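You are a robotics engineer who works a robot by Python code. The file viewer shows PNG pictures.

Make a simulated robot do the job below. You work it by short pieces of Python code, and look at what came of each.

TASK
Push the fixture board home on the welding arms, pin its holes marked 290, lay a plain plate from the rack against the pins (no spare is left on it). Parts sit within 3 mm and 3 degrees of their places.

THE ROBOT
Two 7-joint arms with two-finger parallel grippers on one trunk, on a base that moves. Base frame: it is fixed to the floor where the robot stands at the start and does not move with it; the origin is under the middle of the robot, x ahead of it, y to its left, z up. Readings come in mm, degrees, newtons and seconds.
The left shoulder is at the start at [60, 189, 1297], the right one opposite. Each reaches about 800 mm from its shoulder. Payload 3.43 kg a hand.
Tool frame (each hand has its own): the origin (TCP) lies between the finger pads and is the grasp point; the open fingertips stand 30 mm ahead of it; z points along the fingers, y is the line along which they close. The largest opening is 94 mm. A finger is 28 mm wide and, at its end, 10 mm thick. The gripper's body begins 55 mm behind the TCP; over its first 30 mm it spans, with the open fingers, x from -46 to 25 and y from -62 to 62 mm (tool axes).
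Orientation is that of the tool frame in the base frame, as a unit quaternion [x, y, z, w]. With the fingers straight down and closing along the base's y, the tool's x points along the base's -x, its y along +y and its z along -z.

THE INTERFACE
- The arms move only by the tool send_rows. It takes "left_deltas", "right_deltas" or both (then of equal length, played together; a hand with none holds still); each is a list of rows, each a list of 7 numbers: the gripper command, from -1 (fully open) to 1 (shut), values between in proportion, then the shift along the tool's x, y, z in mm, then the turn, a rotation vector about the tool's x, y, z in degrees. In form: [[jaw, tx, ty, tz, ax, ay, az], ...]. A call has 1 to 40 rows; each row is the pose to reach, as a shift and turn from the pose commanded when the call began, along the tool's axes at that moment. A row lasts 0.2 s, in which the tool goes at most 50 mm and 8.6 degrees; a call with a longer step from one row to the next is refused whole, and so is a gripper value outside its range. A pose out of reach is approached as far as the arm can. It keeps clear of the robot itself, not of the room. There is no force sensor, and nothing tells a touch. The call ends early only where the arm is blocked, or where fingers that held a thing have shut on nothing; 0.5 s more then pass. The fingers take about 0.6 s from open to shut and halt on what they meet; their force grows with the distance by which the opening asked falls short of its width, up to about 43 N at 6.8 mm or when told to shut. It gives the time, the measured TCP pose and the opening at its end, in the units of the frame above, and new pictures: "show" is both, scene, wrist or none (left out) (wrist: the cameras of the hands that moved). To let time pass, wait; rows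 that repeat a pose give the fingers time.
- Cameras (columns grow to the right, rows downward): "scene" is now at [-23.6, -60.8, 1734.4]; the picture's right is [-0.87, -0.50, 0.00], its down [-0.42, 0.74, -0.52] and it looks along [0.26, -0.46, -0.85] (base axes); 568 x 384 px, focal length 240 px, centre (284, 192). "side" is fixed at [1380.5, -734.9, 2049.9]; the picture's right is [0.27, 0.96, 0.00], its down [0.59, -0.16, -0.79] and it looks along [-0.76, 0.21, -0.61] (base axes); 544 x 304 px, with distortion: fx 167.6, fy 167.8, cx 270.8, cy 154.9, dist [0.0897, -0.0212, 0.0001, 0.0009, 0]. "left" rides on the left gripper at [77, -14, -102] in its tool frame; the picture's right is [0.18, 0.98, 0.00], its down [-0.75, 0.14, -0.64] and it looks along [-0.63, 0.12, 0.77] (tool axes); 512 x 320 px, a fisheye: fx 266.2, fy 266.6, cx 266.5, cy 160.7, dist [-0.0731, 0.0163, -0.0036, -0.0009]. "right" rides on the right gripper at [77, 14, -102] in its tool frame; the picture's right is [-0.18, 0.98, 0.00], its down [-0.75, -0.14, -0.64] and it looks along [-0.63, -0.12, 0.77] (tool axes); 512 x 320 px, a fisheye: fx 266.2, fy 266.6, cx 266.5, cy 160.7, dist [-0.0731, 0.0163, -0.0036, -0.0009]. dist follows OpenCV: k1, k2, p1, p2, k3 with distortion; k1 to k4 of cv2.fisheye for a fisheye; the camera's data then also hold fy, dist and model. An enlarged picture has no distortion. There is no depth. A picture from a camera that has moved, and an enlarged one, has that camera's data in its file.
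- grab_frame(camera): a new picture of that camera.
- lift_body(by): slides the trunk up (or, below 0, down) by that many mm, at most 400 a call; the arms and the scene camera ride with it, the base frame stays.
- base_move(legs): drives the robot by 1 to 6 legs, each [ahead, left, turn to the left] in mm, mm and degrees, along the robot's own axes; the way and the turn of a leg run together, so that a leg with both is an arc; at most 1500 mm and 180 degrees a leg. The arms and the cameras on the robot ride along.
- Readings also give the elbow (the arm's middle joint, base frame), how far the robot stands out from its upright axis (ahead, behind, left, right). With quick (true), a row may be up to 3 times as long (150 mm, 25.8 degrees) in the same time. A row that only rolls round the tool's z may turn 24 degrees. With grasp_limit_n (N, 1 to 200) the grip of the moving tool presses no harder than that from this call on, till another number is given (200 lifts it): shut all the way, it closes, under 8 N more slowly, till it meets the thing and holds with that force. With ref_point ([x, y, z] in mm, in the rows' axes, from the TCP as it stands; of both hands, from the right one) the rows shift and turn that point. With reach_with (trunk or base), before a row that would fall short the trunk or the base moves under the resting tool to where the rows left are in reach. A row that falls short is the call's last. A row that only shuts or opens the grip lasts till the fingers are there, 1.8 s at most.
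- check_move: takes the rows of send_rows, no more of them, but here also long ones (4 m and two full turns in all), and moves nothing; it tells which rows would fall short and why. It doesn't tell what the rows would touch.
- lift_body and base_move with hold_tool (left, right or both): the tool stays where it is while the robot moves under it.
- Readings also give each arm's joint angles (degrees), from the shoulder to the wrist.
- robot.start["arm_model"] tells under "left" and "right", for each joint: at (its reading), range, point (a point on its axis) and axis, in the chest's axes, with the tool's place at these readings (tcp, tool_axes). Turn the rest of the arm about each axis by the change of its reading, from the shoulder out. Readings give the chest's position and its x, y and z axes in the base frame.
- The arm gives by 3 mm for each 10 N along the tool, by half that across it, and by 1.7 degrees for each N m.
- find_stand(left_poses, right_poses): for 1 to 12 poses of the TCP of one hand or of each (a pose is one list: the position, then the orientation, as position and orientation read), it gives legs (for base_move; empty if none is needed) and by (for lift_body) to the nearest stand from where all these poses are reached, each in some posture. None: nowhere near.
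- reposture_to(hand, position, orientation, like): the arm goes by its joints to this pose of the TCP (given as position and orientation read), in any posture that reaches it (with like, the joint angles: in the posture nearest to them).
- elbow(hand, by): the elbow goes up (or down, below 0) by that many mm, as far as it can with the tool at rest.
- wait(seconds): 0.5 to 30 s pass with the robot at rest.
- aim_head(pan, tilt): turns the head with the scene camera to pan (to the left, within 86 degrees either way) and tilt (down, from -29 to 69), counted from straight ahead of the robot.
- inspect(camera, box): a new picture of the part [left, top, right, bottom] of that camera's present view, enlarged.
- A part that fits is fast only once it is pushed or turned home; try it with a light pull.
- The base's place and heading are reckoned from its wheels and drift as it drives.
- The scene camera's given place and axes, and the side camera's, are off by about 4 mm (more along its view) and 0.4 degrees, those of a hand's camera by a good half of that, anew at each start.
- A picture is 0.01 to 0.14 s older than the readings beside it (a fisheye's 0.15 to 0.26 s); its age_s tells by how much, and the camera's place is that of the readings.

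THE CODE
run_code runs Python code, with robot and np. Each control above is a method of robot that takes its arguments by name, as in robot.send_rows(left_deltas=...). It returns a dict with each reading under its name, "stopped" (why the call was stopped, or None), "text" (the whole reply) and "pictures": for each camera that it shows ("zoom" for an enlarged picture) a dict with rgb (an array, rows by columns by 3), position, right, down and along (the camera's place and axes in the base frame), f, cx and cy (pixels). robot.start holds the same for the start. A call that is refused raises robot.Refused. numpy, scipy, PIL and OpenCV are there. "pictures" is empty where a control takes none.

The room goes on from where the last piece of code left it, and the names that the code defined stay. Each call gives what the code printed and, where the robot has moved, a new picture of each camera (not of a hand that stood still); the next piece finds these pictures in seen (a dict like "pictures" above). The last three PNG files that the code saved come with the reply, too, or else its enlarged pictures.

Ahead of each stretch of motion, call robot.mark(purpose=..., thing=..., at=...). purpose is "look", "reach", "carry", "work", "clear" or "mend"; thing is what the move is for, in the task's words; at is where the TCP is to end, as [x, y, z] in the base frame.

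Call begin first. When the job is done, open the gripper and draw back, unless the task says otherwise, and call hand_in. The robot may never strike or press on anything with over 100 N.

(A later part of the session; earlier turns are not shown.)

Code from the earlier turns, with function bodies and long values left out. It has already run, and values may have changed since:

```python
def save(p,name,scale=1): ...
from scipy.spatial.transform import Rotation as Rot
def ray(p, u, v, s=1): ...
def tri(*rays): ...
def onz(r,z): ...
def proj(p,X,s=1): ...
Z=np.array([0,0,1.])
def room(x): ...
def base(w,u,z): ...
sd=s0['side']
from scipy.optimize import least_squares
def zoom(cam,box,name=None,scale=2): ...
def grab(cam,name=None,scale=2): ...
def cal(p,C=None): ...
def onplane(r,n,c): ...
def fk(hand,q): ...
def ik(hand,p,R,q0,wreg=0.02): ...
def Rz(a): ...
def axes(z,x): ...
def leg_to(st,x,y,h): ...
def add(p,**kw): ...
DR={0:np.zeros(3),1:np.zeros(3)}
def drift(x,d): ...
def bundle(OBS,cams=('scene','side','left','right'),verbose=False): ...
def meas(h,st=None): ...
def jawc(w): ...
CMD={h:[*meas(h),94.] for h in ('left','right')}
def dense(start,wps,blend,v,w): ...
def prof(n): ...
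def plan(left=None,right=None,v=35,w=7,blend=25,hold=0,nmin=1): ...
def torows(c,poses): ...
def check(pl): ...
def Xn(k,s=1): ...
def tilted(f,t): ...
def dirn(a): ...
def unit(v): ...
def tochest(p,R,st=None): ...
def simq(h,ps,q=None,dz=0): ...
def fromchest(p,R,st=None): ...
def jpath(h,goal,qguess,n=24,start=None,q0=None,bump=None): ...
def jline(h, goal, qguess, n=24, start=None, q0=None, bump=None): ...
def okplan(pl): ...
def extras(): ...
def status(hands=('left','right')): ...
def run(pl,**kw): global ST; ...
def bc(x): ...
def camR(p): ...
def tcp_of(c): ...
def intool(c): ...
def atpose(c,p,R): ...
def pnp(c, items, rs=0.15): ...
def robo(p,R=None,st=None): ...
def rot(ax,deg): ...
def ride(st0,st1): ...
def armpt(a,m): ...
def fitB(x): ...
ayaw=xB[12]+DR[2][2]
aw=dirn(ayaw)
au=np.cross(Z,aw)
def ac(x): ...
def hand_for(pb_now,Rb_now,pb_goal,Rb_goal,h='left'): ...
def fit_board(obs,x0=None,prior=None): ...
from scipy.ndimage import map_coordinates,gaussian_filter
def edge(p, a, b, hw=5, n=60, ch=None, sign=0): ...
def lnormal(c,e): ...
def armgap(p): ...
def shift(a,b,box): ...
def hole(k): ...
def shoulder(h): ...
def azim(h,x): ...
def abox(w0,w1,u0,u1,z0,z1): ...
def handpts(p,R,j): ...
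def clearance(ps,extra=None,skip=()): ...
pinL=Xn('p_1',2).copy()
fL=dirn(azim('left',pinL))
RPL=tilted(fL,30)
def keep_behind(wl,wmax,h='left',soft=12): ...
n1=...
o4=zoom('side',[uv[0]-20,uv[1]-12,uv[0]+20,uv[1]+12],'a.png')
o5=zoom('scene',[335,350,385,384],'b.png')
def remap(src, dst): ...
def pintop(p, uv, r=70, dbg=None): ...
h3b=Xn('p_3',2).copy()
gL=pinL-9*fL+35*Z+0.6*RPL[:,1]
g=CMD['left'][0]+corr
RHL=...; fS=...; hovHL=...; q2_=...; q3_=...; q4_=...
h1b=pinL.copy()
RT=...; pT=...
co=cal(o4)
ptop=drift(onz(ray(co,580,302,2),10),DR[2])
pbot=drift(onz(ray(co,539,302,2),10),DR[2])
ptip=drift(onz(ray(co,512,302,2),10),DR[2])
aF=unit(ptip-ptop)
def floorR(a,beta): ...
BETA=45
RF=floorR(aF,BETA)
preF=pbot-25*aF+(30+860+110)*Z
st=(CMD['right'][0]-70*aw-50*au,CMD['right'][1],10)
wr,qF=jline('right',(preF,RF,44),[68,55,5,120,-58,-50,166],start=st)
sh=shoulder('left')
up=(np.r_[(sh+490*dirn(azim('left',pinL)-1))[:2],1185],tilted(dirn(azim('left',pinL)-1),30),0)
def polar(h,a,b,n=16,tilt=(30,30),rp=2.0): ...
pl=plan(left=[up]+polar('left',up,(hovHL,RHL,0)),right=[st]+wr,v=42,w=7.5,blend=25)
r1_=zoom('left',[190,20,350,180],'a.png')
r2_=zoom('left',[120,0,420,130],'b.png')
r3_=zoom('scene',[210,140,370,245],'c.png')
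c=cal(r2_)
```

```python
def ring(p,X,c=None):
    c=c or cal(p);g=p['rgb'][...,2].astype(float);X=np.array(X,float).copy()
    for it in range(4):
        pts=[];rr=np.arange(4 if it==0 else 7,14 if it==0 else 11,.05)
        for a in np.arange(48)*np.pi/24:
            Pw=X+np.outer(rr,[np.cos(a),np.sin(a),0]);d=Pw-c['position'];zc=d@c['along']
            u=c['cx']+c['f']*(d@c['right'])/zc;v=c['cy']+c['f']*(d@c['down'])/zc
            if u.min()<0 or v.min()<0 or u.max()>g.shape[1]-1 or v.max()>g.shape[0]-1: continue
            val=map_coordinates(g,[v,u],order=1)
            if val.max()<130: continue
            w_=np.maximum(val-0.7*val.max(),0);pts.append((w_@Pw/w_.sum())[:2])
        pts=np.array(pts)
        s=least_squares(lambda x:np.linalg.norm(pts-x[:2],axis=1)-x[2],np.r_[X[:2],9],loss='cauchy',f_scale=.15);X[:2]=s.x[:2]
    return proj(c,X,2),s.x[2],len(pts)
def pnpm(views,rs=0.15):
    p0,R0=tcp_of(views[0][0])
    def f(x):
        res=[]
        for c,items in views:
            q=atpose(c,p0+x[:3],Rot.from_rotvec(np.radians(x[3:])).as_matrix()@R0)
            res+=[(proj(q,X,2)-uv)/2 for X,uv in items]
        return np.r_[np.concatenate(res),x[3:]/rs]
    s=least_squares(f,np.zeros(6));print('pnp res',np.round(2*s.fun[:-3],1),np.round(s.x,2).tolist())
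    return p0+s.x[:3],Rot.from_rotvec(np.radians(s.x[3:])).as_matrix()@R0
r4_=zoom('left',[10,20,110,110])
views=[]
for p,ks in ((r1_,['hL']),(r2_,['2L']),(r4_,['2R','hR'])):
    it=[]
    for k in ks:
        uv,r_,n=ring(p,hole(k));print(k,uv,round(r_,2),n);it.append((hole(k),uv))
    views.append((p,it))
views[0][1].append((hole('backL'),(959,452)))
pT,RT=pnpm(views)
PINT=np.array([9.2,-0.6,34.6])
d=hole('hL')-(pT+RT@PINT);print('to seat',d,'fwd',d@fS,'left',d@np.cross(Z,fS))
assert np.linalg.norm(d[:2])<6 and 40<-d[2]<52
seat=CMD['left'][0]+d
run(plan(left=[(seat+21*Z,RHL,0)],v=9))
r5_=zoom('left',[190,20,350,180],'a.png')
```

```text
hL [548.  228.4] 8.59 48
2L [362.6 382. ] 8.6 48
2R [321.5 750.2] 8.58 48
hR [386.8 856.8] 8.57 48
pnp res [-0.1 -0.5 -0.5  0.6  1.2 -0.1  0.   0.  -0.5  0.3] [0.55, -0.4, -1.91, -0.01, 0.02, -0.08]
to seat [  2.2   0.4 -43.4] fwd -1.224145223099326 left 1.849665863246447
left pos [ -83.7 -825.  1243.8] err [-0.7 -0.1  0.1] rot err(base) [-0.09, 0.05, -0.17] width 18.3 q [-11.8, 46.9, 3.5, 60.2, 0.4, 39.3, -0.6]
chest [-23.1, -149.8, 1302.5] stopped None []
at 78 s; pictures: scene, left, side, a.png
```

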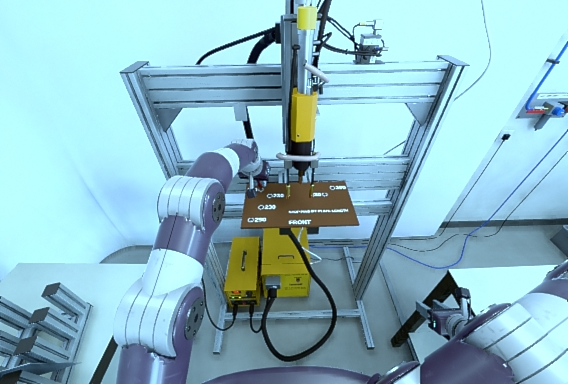

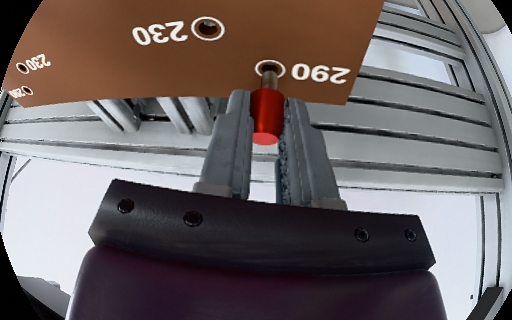

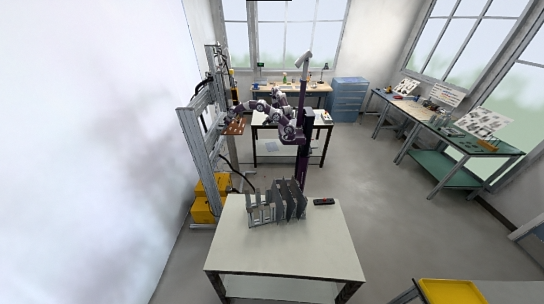

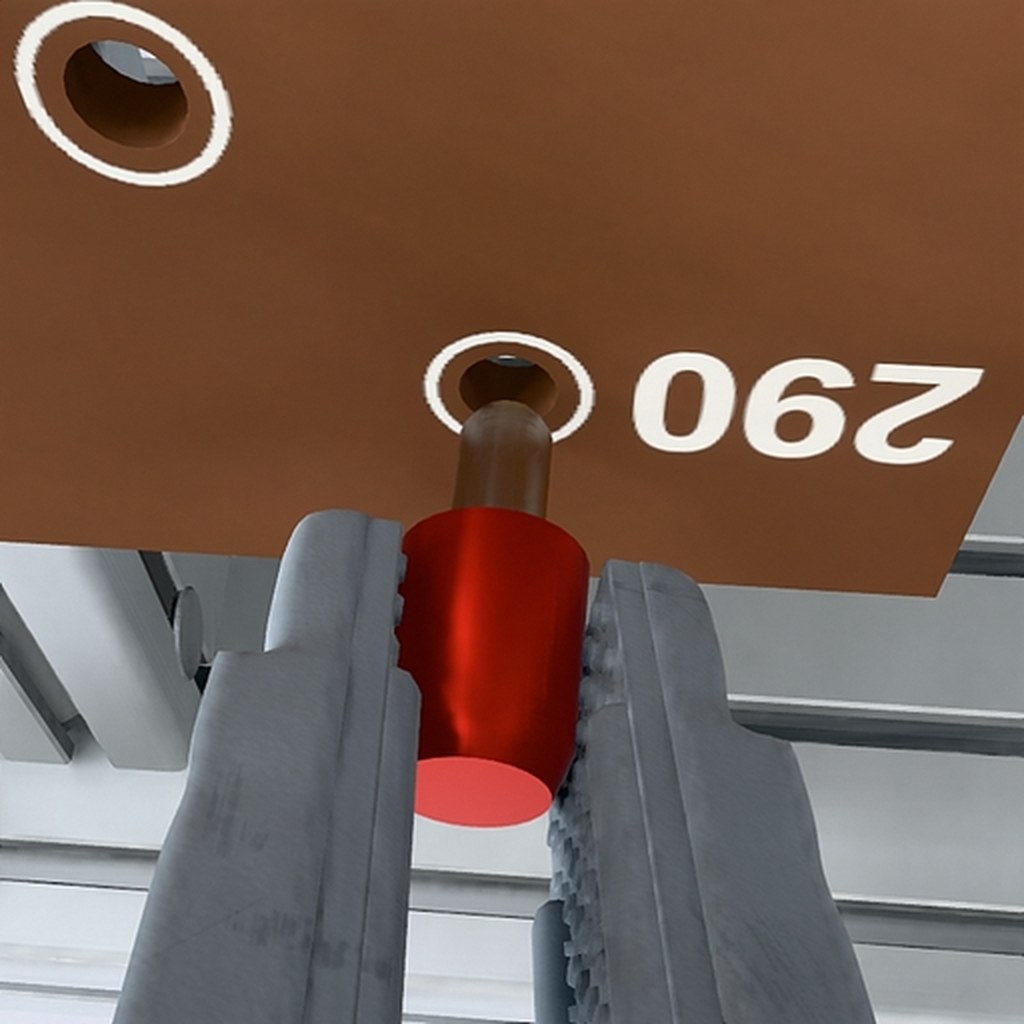

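```python
pa,Ra=pnp(q4_,[(h1b,(331.5,542)),(Xn('p_2',2),(549,755)),(h3b,(719.5,740)),(Xn('k_c1',2),(236,362)),(Xn('t_c1',2),(253,256)),(Xn('k_c2',2),(884,740)),(Xn('t_c2',2),(870,655)),(Xn('t_corner',2),(1015,708))])
kc3=onz(ray(atpose(q4_,pa,Ra),144,550,2),868);kc4=onz(ray(atpose(q4_,pa,Ra),722,813,2),868)
pa,Ra=pnp(q2_,[(kc3,(148,564)),(Xn('p_2',2),(896,922)),(Xn('k_c1',2),(300,316)),(Xn('t_c1',2),(338,86))])
top=onz(ray(atpose(q2_,pa,Ra),482,793,2),893.6);print('pin top vs its place',top-Xn('p_1',2),'PINT',Ra.T@(top-25.6*Z-pa))
PINT=Ra.T@(top-25.6*Z-pa)
r6_=zoom('left',[5,40,105,130])
views=[]
for p,ks in ((r5_,['hL','2L']),(r6_,['2R','hR'])):
    views.append((p,[(hole(k),ring(p,hole(k))[0]) for k in ks]))
views[0][1].append((hole('backL'),(937,597)))
pT,RT=pnpm(views)
d=hole('hL')-(pT+RT@PINT);print('to seat',d,'fwd',d@fS,'left',d@np.cross(Z,fS))
def true(x): return Rz(-DR[2][2])@(x-np.r_[DR[2][:2],0])
SD=cal(dict(sd,cam='side'))
def sidezoom(x,name=None,hw=16):
    uv=proj(SD,true(x));return zoom('side',[uv[0]-hw,uv[1]-hw*.56,uv[0]+hw,uv[1]+hw*.56],name)
r7_=sidezoom(hole('hL')+15*Z,'a.png')
```

```text
pnp res [ 0.5 -0.3  1.5 -1.7 -0.4  0.7 -0.7 -0.7 -0.6  1.7  0.4 -0.3 -2.6 -2.1  2.1  3. ] [-0.9  2.3 -2.9  0.  -0.   0. ]
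pnp res [ 0.   2.5  0.2 -0.3  0.3 -3.4 -0.4  1.9] [ 1.1  3.6 -2.6 -0.  -0.1  0. ]
pin top vs its place [0.1 1.2 0.2] PINT [ 8.3  0.3 34.1]
pnp res [-0.8 -0.7  0.8 -0.7 -0.2  1.3  0.1  0.5 -0.3  0.6] [1.35, -0.11, -0.25, -0.05, 0.01, -0.02]
to seat [ -1.5   0.  -22.6] fwd 0.5643174401950795 left -1.3948562026172144
at 78 s; pictures: a.png
```

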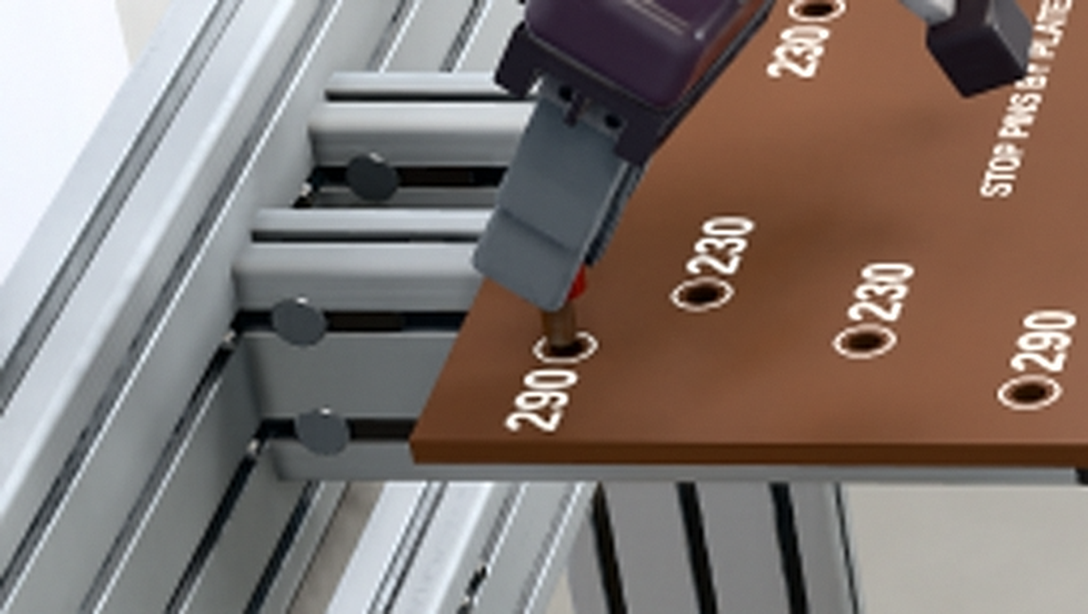

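```python
lS=np.cross(Z,fS)
seat=CMD['left'][0]+0.3*fS-0.4*lS-22.6*Z
robot.mark(purpose='work',thing='press the second pin home in the left rear 290 hole',at=list(seat))
run({'left':[(seat+k*Z,RHL,0) for k in (20,17,14,10,6,3,0,-1.5,-2.5)]})
s1_=zoom('left',[190,20,350,180],'a.png');s2_=sidezoom(hole('hL')+15*Z,'b.png')
print('board shift',shift(r7_,s2_,(660,200,1080,480)))
```

```text
left pos [ -85.4 -824.7 1222.7] err [-1.9  0.3  4.1] rot err(base) [-0.18, -0.01, -0.15] width 18.3 q [-11.8, 47.8, 4.9, 61.0, 0.3, 36.0, -0.5]
chest [-22.9, -148.8, 1302.2] stopped None []
board shift [0.03, 0.03]
at 80 s; pictures: scene, left, side, a.png, b.png
```

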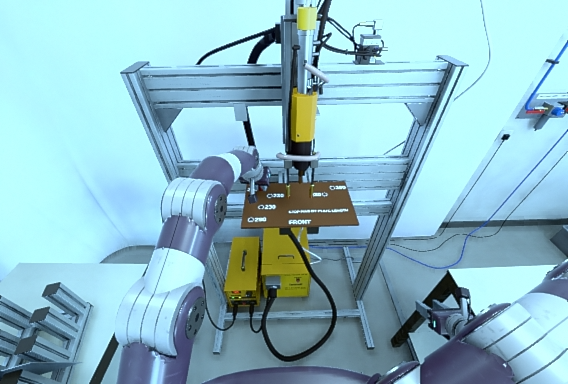

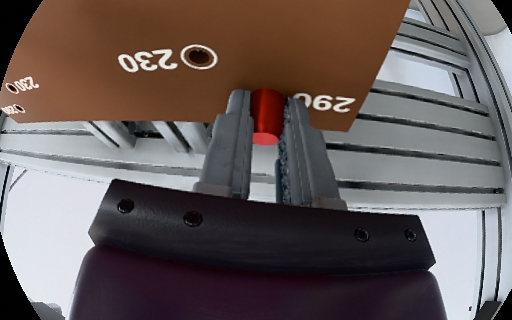

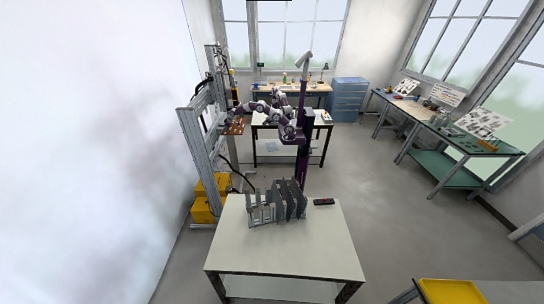

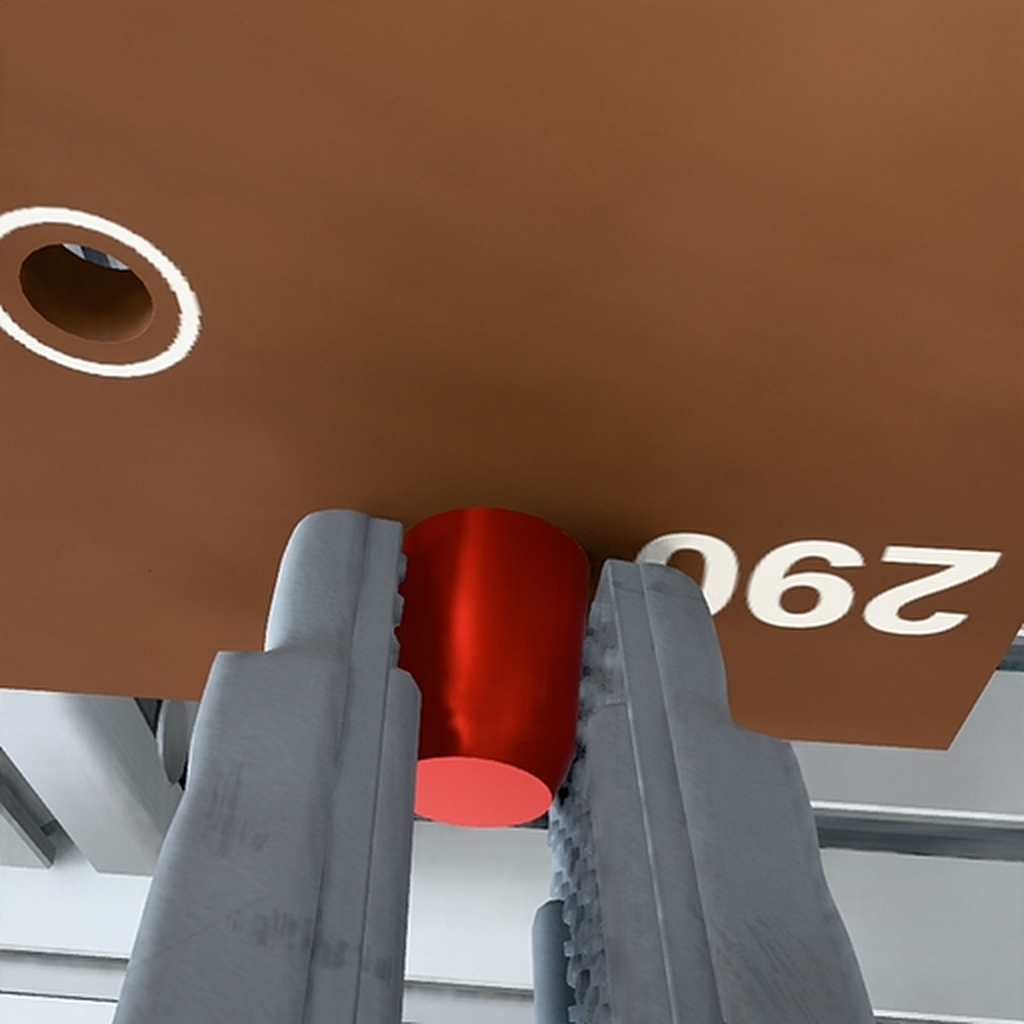

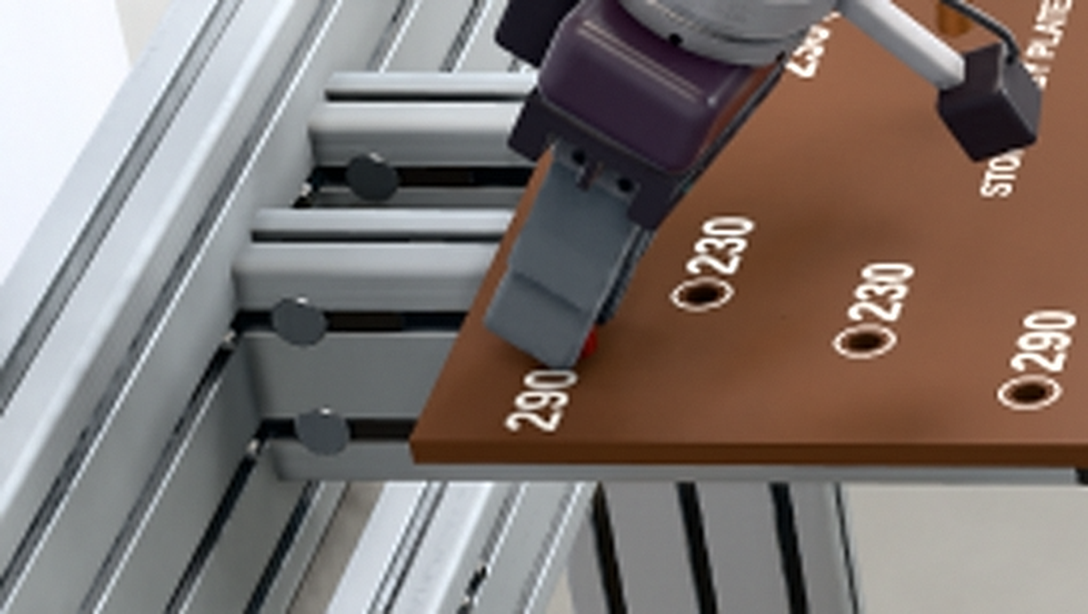

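```python
z_seated=meas('left')[0][2]
run({'left':[(seat+k*Z-0.7*lS,RHL,0) for k in (1,3.7)]})
s3_=zoom('left',[190,20,350,180],'a.png')
print('rise',meas('left')[0][2]-z_seated,'picture shift',shift(s1_,s3_,(720,510,1010,660)))
```

```text
left pos [ -84.7 -825.2 1223.9] err [-0.6 -0.4 -0.9] rot err(base) [-0.0, -0.02, -0.06] width 18.3 q [-11.9, 47.7, 4.7, 60.8, 0.2, 36.8, -0.4]
chest [-22.2, -148.8, 1302.4] stopped None []
rise 1.2000000000000455 picture shift [0.49, -1.47]
at 81 s; pictures: scene, side, a.png
```

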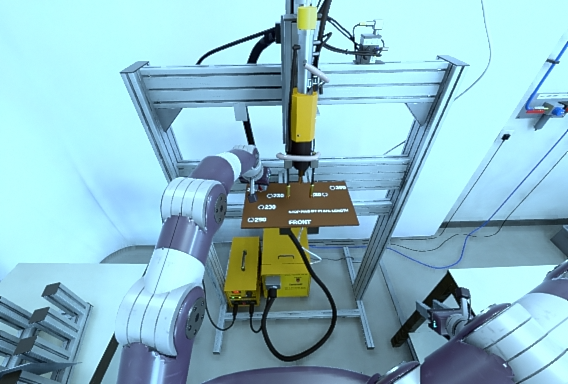

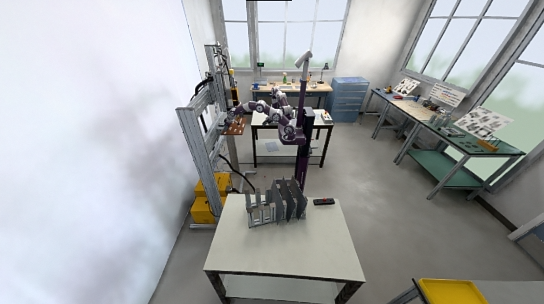

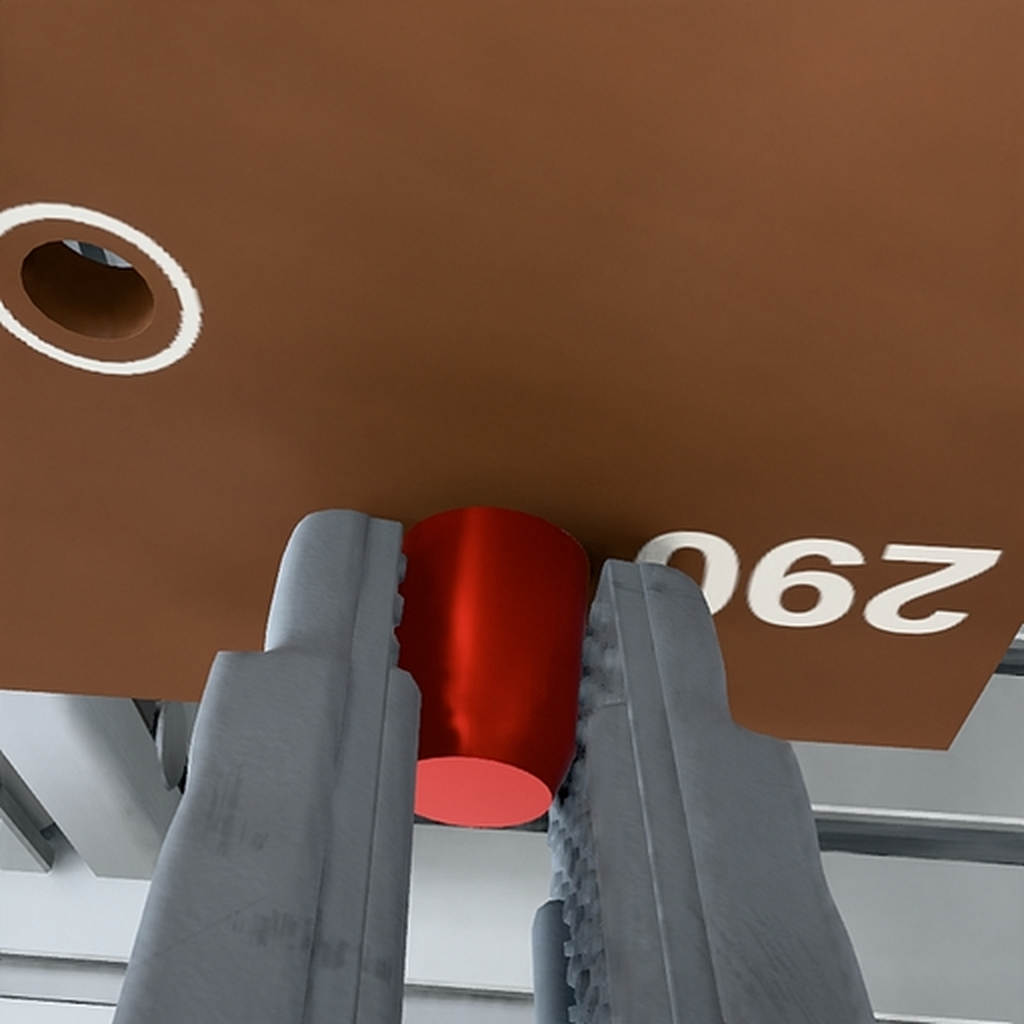

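```python
run({'left':[(seat+5*Z-0.7*lS,RHL,0)]})
s4_=zoom('left',[190,20,350,180])
sft=shift(s1_,s4_,(720,510,1010,660));print('picture shift',sft)
pin2=Xn('p_2',2).copy();pin2[2]=868
f2_=dirn(azim('left',pin2));RP2=tilted(f2_,30)
offL=gL-g   # actual minus commanded at the first grasp
gL2=pin2-9*f2_+35*Z+0.6*RP2[:,1]
neutral=seat+2.5*Z-0.7*lS
if abs(sft[1])<5:
    robot.mark(purpose='clear',thing='second pin',at=list(neutral+45*Z-20*fS))
    run({'left':[(neutral,RHL,0),(neutral,RHL,36)]})
    a_=(neutral+42*Z-15*fS,RHL,36)
    up=(np.r_[(sh+500*dirn(azim('left',pin2)-3))[:2],1175],tilted(dirn(azim('left',pin2)-3),30),36)
    pl=plan(left=[a_]+polar('left',a_,up)+[(gL2-offL+60*Z,RP2,36),(gL2-offL+9*Z,RP2,36)],v=45,w=7.5,blend=20)
    clearance(pl['left']);print([np.round(p-neutral,1) for p,_,_ in pl['left'][:3]])
    if okplan(pl):
        robot.mark(purpose='reach',thing='third pin',at=list(gL2-offL))
        run(pl)
        u1=zoom('left',[130,0,380,180],'a.png');u2=zoom('scene',[210,140,370,245],'b.png');u3=sidezoom(hole('hL')+15*Z,'c.png')
        c=atpose(u1,gL2+9*Z,RP2)
        for k in ('p_2','k_c1','t_c1','k_c2','t_c2'): print(k,proj(c,Xn(k,2),2))
```

```text
left pos [ -84.7 -825.  1225.3] err [-0.6 -0.2 -0.8] rot err(base) [-0.0, -0.02, -0.06] width 18.3 q [-11.8, 47.7, 4.6, 60.7, 0.3, 36.9, -0.5]
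chest [-22.2, -148.9, 1302.4] stopped None []
picture shift [0.44, -15.39]
at 81 s; pictures: scene, side, 163_zoom.png
```

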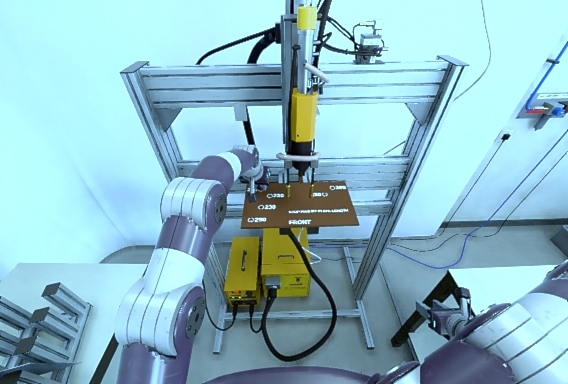

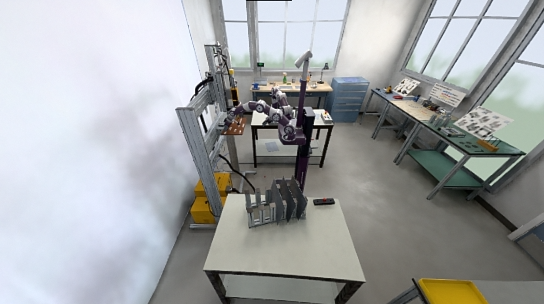

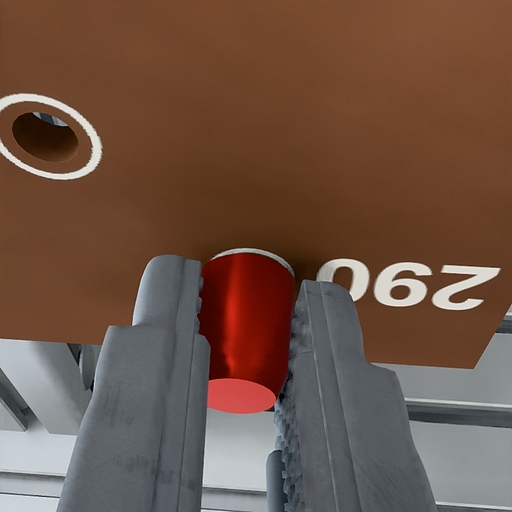

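```python
robot.mark(purpose='work',thing='lift the second pin clear and press it home again',at=list(seat))
s0c=seat-0.7*lS
run({'left':[(s0c+k*Z,RHL,0) for k in (10,17,22.6)]})
s5_=zoom('left',[190,20,350,180],'a.png')
print('shift vs before insertion',shift(r5_,s5_,(720,340,1000,480)))
run({'left':[(s0c+k*Z,RHL,0) for k in (20,17,13,8,4,1,-2,-4.5,-4.5)]})
s6_=zoom('left',[190,20,350,180],'b.png');s7_=sidezoom(hole('hL')+15*Z)
print('shift vs first press',shift(s1_,s6_,(720,510,1010,660)),'board',shift(r7_,s7_,(660,200,1080,480)))
print('pin in fingers',[shift(r5_,p,(425,735,545,775)) for p in (s1_,s3_,s4_,s5_,s6_)])
```

```text
left pos [ -87.8 -824.1 1243.5] err [-3.7  0.7 -0.2] rot err(base) [0.03, 0.13, -0.1] width 18.3 q [-12.0, 47.1, 3.6, 59.8, 0.2, 39.4, -0.3]
chest [-23.5, -151.1, 1302.2] stopped None []
shift vs before insertion [17.14, 55.29]
left pos [ -86.9 -824.1 1230.7] err [-2.8  0.7 14.1] rot err(base) [-1.36, 0.37, 0.08] width 18.4 q [-11.9, 47.0, 5.1, 61.2, 0.0, 35.2, -0.1]
chest [-22.1, -146.6, 1301.5] stopped None []
Traceback (most recent call last):
  File "code59", line 9, in <module>
    print('shift vs first press',shift(s1_,s6_,(720,510,1010,660)),'board',shift(r7_,s7_,(660,200,1080,480)))
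                                 ~~~~~^^^^^^^^^^^^^^^^^^^^^^^^^^^^
  File "code40", line 14, in shift
    _,M=cv2.findTransformECC(A[y0:y1,x0:x1],B,M,cv2.MOTION_TRANSLATION)
        ~~~~~~~~~~~~~~~~~~~~^^^^^^^^^^^^^^^^^^^^^^^^^^^^^^^^^^^^^^^^^^^
cv2.error: OpenCV(4.12.0) /io/opencv/modules/video/src/ecc.cpp:589: error: (-7:Iterations do not converge) The algorithm stopped before its convergence. The correlation is going to be minimized. Images may be uncorrelated or non-overlapped in function 'findTransformECC'
at 84 s; pictures: scene, left, side, a.png, b.png
```

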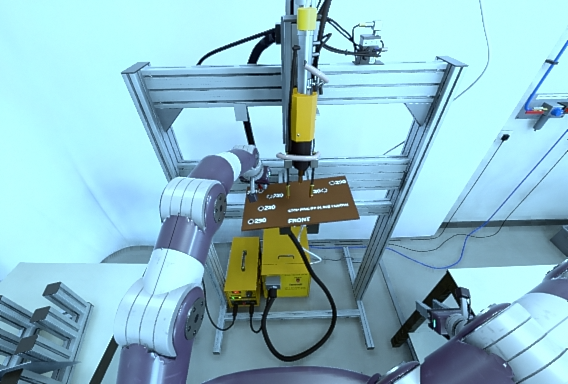

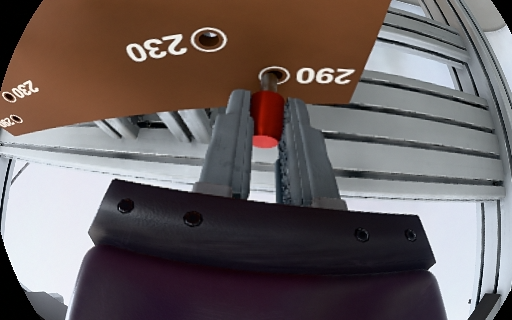

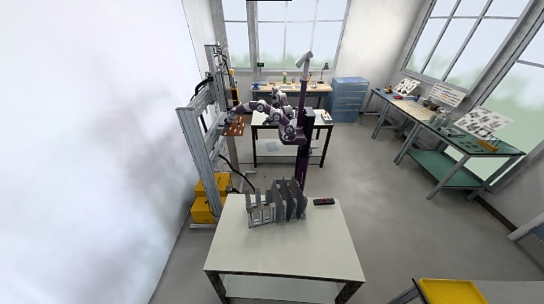

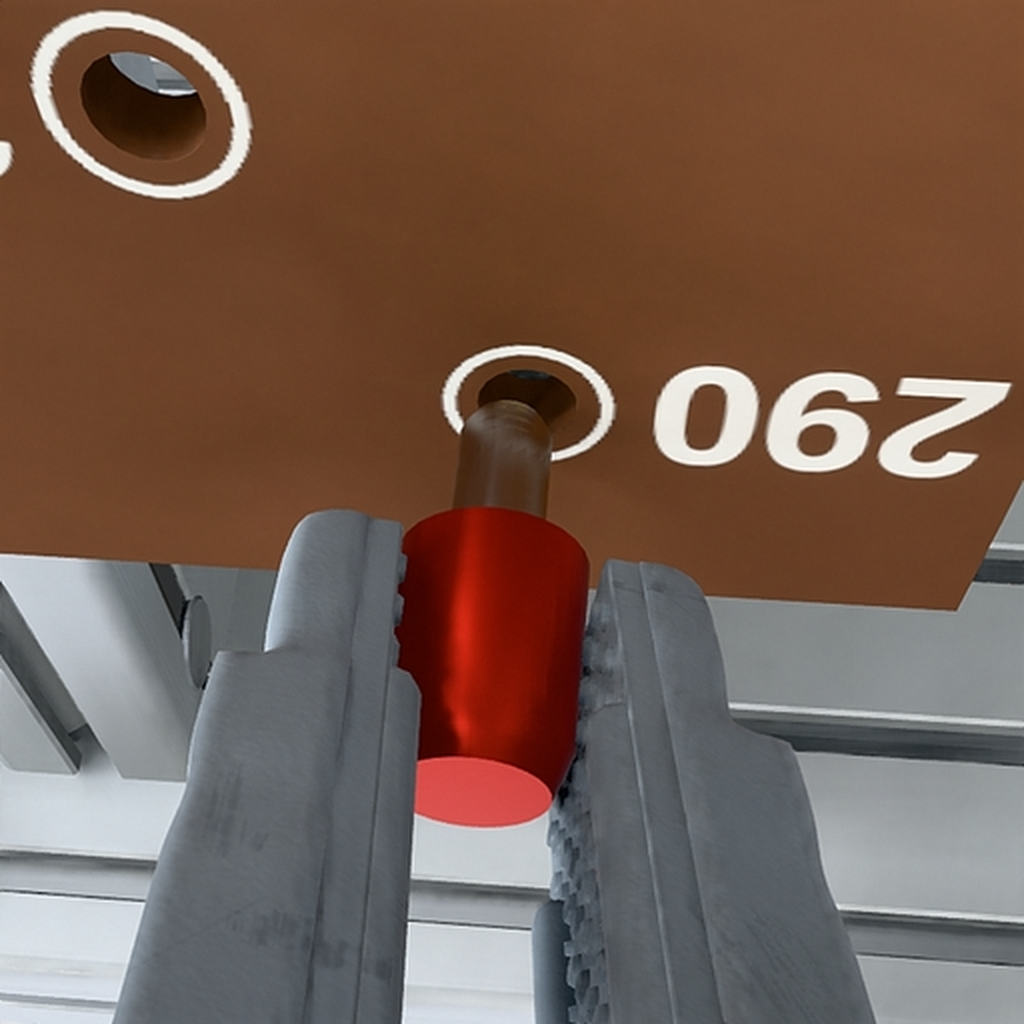

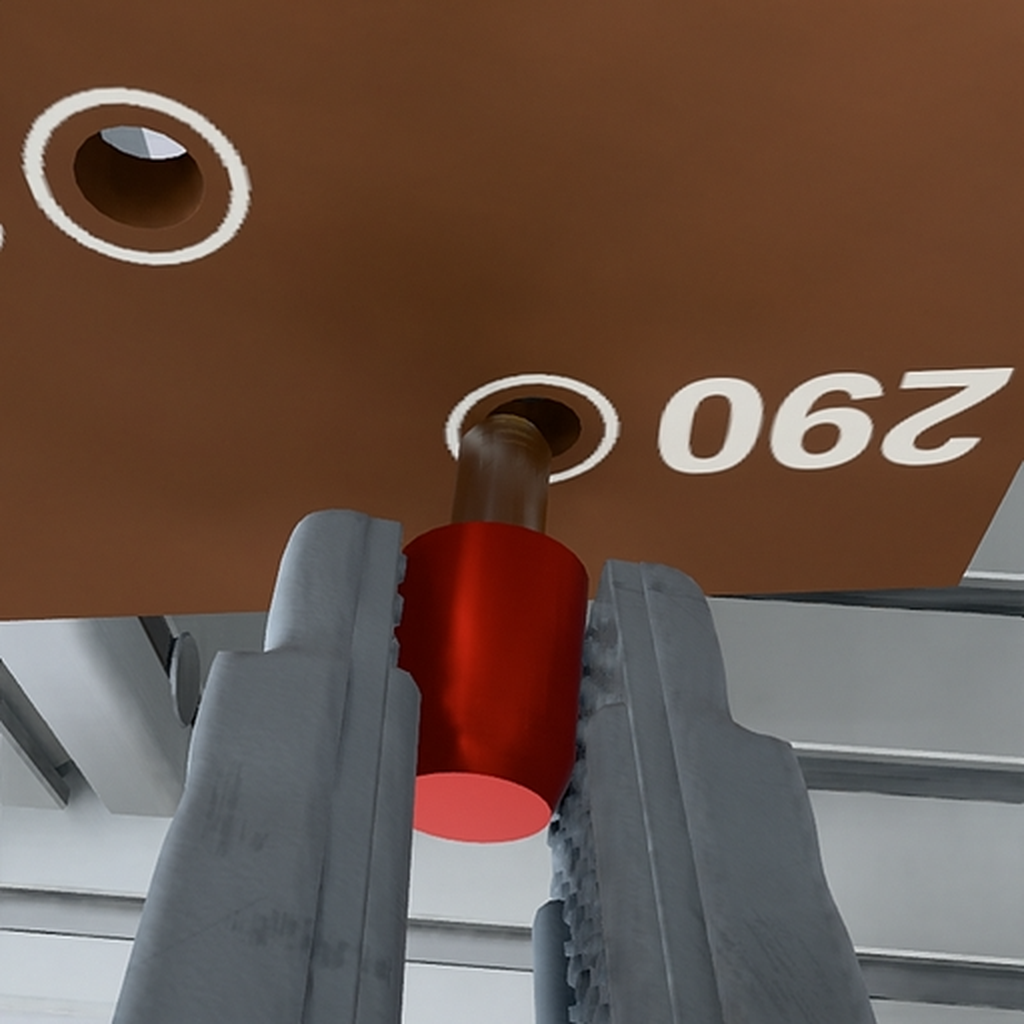

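```python
v0=zoom('scene',[210,140,370,245],'a.png')
robot.mark(purpose='mend',thing='ease the second pin off the tipped fixture board',at=list(s0c+21*Z))
run({'left':[(s0c+k*Z,RHL,0) for k in (0,4,8,11,14,17,20)]})
v1=zoom('left',[190,20,350,180],'b.png');v2=zoom('scene',[210,140,370,245],'c.png');v3=sidezoom(hole('hL')+15*Z);v4=zoom('left',[5,40,105,130])
try: print('board',shift(r7_,v3,(660,200,1080,480)),shift(r3_,v2,(780,300,1000,430)))
except Exception as e: print('no match')
```

```text
left pos [ -85.8 -823.8 1241.3] err [-1.7  1.   0.2] rot err(base) [0.01, 0.12, -0.19] width 18.3 q [-11.9, 46.9, 3.9, 60.0, 0.2, 39.1, -0.3]
chest [-23.3, -151.0, 1301.9] stopped None []
board [0.82, -0.37] [0.44, 0.34]
at 86 s; pictures: scene, left, side, a.png, b.png, c.png
```

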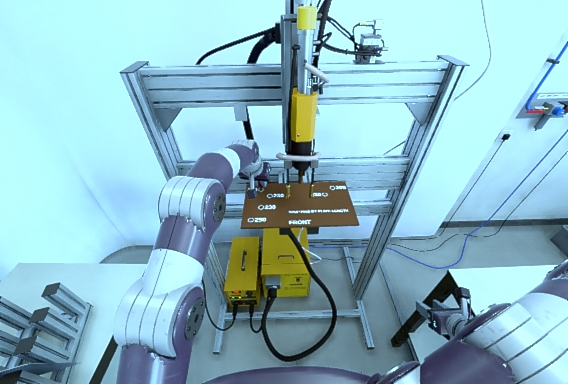

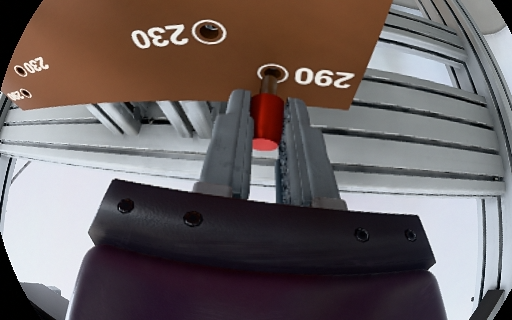

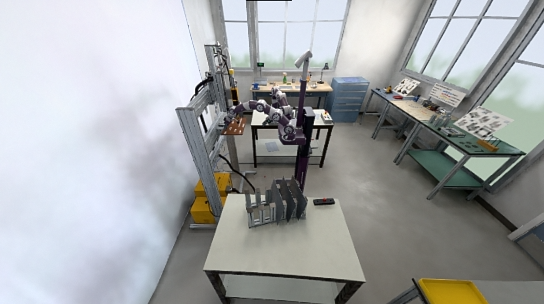

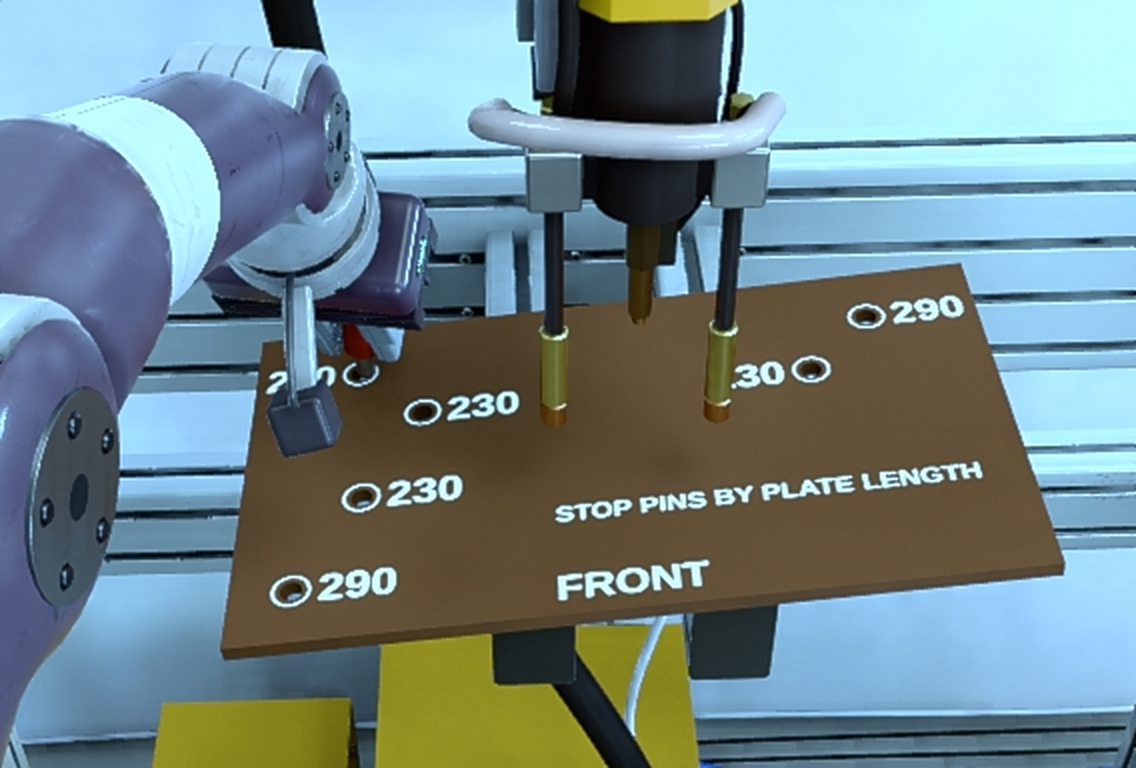

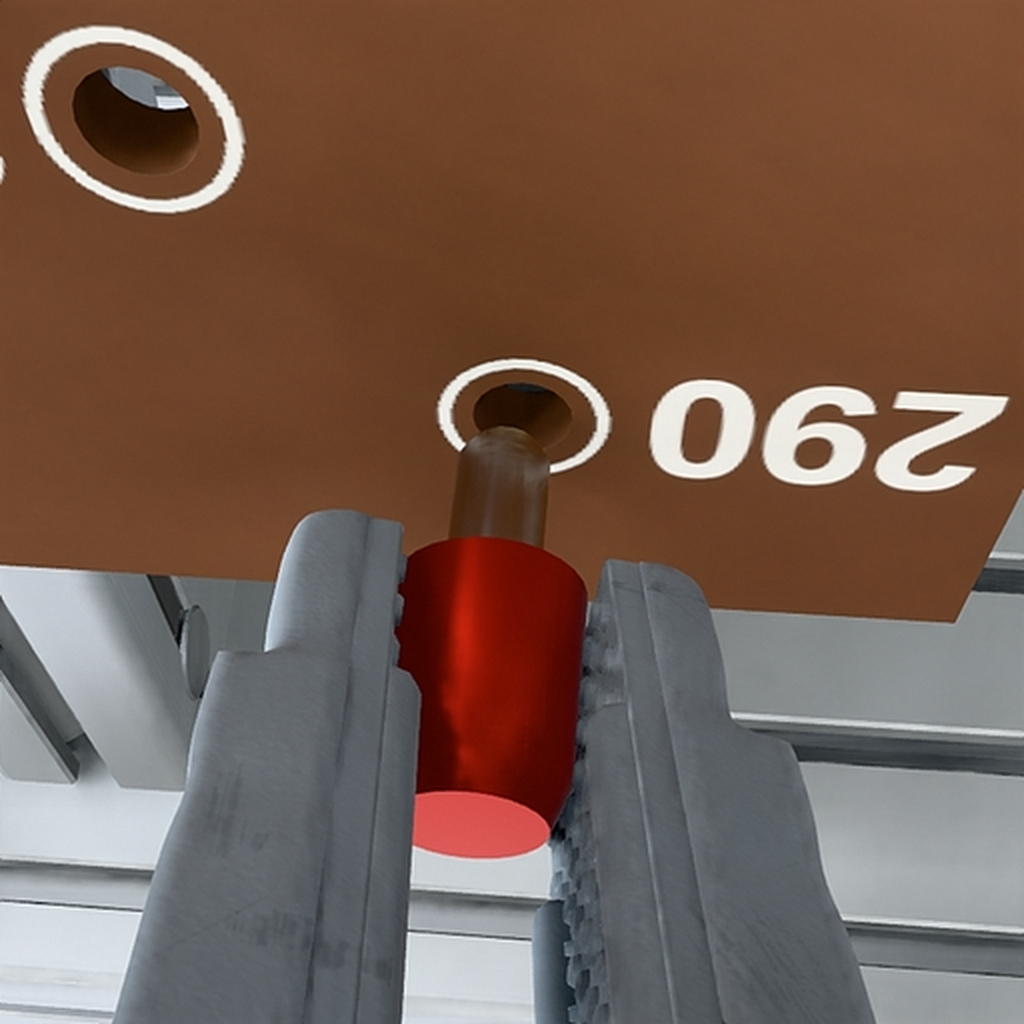

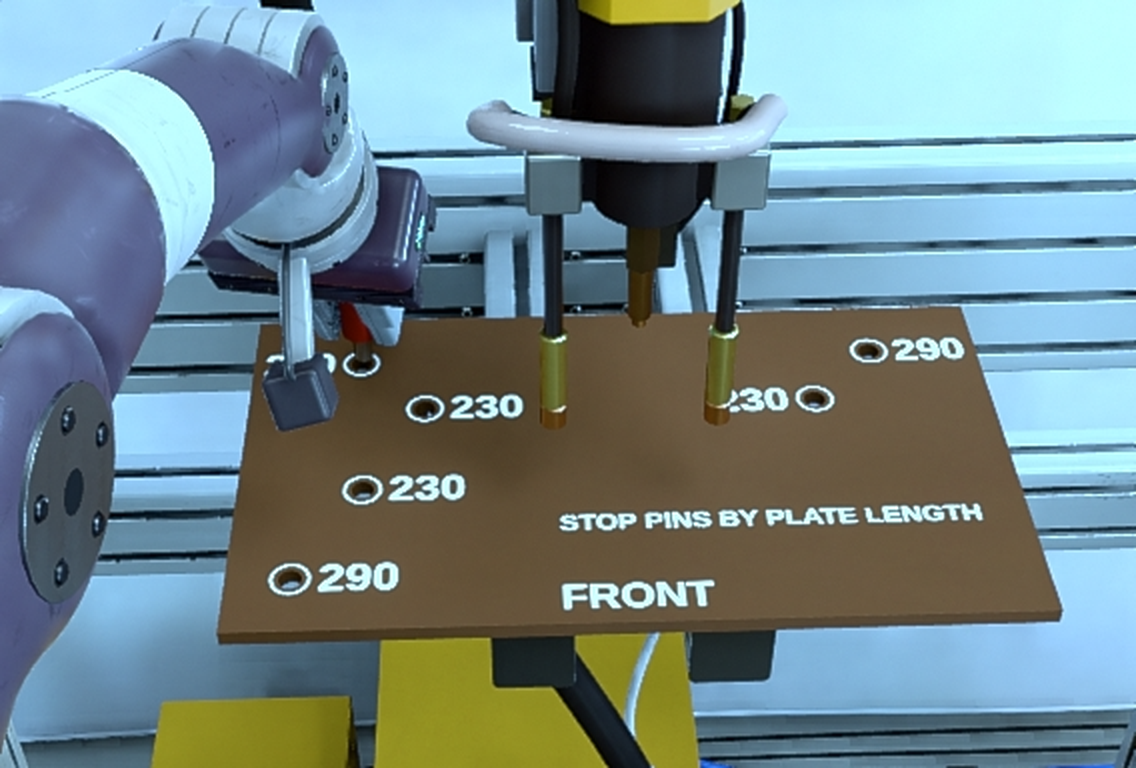

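```python
def board_pnp(spec):
    views=[]
    for p,ks in spec:
        it=[]
        for k in ks:
            uv,r_,n=ring(p,hole(k))
            if abs(r_-8.6)<.4 and n>=14: it.append((hole(k),uv))
            else: print('ring rejected',k,r_,n)
        views.append((p,it))
    return pnpm(views)
def pinfit(p,Rt,obs,x0,fixfwd=None):
    # obs: (uv, radius, height above head's foot, kind) ; pin upright in the world
    c=atpose(p,np.zeros(3),Rt)
    def f(x):
        res=[]
        for uv,r_,h_,kind in obs:
            o,d=ray(c,*uv,2)
            if kind=='side': n=unit(np.cross(d,Z));res.append(abs((x[:3]-o)@n)-r_)
            else: res.append(np.linalg.norm((onz((o,d),x[2]+h_)-x[:3])[:2])-r_)
        return np.array(res)
    s=least_squares(f,Rt@x0);return Rt.T@s.x,s.fun
pT,RT=board_pnp([(v1,['hL','2L']),(v4,['2R','hR'])])
ps,Rs=pnpm([(s1_,[(hole('2L'),ring(s1_,hole('2L'))[0]),(hole('backL'),(948,750))])])
PINT0=Rs.T@(hole('hL')-ps);print('pin in tool when seated',PINT0)
cA=atpose(r5_,np.zeros(3),RHL);axp=RHL@PINT0
zs=[tri(ray(cA,*uv,2),(axp-10*fS,Z))[0][2] for uv in [(497,508),(494,537)]];zt=[tri(ray(cA,*uv,2),(axp+8*fS,Z))[0][2] for uv in [(480,827),(478,858)]]
slip=(zs[1]-zs[0]+zt[1]-zt[0])/2;print('slip',zs[1]-zs[0],zt[1]-zt[0])
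PINT=PINT0+RHL.T@Z*slip
d=hole('hL')-(pT+RT@PINT);print('to seat',d,'fwd',d@fS,'left',d@lS)
run({'left':[(CMD['left'][0]+d*[1,1,0]-1*Z,RHL,0),(CMD['left'][0]+d*[1,1,0]-2*Z,RHL,0)]})
v5=zoom('left',[190,20,350,180],'a.png');v6=zoom('left',[5,40,105,130]);v7=sidezoom(hole('hL')+15*Z,'b.png')
pT,RT=board_pnp([(v5,['hL','2L']),(v6,['2R','hR'])])
d=hole('hL')-(pT+RT@PINT);print('to seat',d,'fwd',d@fS,'left',d@lS)
```

```text
Traceback (most recent call last):
  File "code61", line 23, in <module>
    pT,RT=board_pnp([(v1,['hL','2L']),(v4,['2R','hR'])])
          ~~~~~~~~~^^^^^^^^^^^^^^^^^^^^^^^^^^^^^^^^^^^^^
  File "code61", line 7, in board_pnp
    uv,r_,n=ring(p,hole(k))
            ~~~~^^^^^^^^^^^
  File "code54", line 14, in ring
    s=least_squares(lambda x:np.linalg.norm(pts-x[:2],axis=1)-x[2],np.r_[X[:2],9],loss='cauchy',f_scale=.15);X[:2]=s.x[:2]
  File "code54", line 14, in <lambda>
    s=least_squares(lambda x:np.linalg.norm(pts-x[:2],axis=1)-x[2],np.r_[X[:2],9],loss='cauchy',f_scale=.15);X[:2]=s.x[:2]
                                            ~~~^~~~~~
ValueError: operands could not be broadcast together with shapes (0,) (2,)
at 86 s; pictures: none, as the robot has not moved
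```

```python
def zoom_at(cam,Xs,m=28,name=None):
    c=cal(grab(cam));uv=np.array([proj(c,X) for X in Xs]);Hh,Ww=c['rgb'].shape[:2]
    lo=np.maximum(uv.min(0)-m,0);hi=np.minimum(uv.max(0)+m,[Ww,Hh])
    return zoom(cam,[*lo,*hi],name)
v4=zoom_at('left',[hole('2R'),hole('hR')],name='a.png')
pT,RT=board_pnp([(v1,['hL','2L']),(v4,['2R','hR'])])
ps,Rs=pnpm([(s1_,[(hole('2L'),ring(s1_,hole('2L'))[0]),(hole('backL'),(948,750))])])
PINT0=Rs.T@(hole('hL')-ps);print('pin in tool when seated',PINT0)
cA=atpose(r5_,np.zeros(3),RHL);axp=RHL@PINT0
zs=[tri(ray(cA,*uv,2),(axp-10*fS,Z))[0][2] for uv in [(497,508),(494,537)]];zt=[tri(ray(cA,*uv,2),(axp+8*fS,Z))[0][2] for uv in [(480,827),(478,858)]]
slip=(zs[1]-zs[0]+zt[1]-zt[0])/2;print('slip',zs[1]-zs[0],zt[1]-zt[0],zs[0]-axp[2],zt[0]-axp[2])
PINT=PINT0+RHL.T@Z*slip
d=hole('hL')-(pT+RT@PINT);print('to seat',d,'fwd',d@fS,'left',d@lS)
```

```text
ring rejected 2R 9.24293206015621 18
Traceback (most recent call last):
  File "code62", line 7, in <module>
    pT,RT=board_pnp([(v1,['hL','2L']),(v4,['2R','hR'])])
          ~~~~~~~~~^^^^^^^^^^^^^^^^^^^^^^^^^^^^^^^^^^^^^
  File "code61", line 7, in board_pnp
    uv,r_,n=ring(p,hole(k))
            ~~~~^^^^^^^^^^^
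  File "code54", line 14, in ring
    s=least_squares(lambda x:np.linalg.norm(pts-x[:2],axis=1)-x[2],np.r_[X[:2],9],loss='cauchy',f_scale=.15);X[:2]=s.x[:2]
  File "code54", line 14, in <lambda>
    s=least_squares(lambda x:np.linalg.norm(pts-x[:2],axis=1)-x[2],np.r_[X[:2],9],loss='cauchy',f_scale=.15);X[:2]=s.x[:2]
                                            ~~~^~~~~~
ValueError: operands could not be broadcast together with shapes (0,) (2,)
at 86 s; pictures: a.png
```

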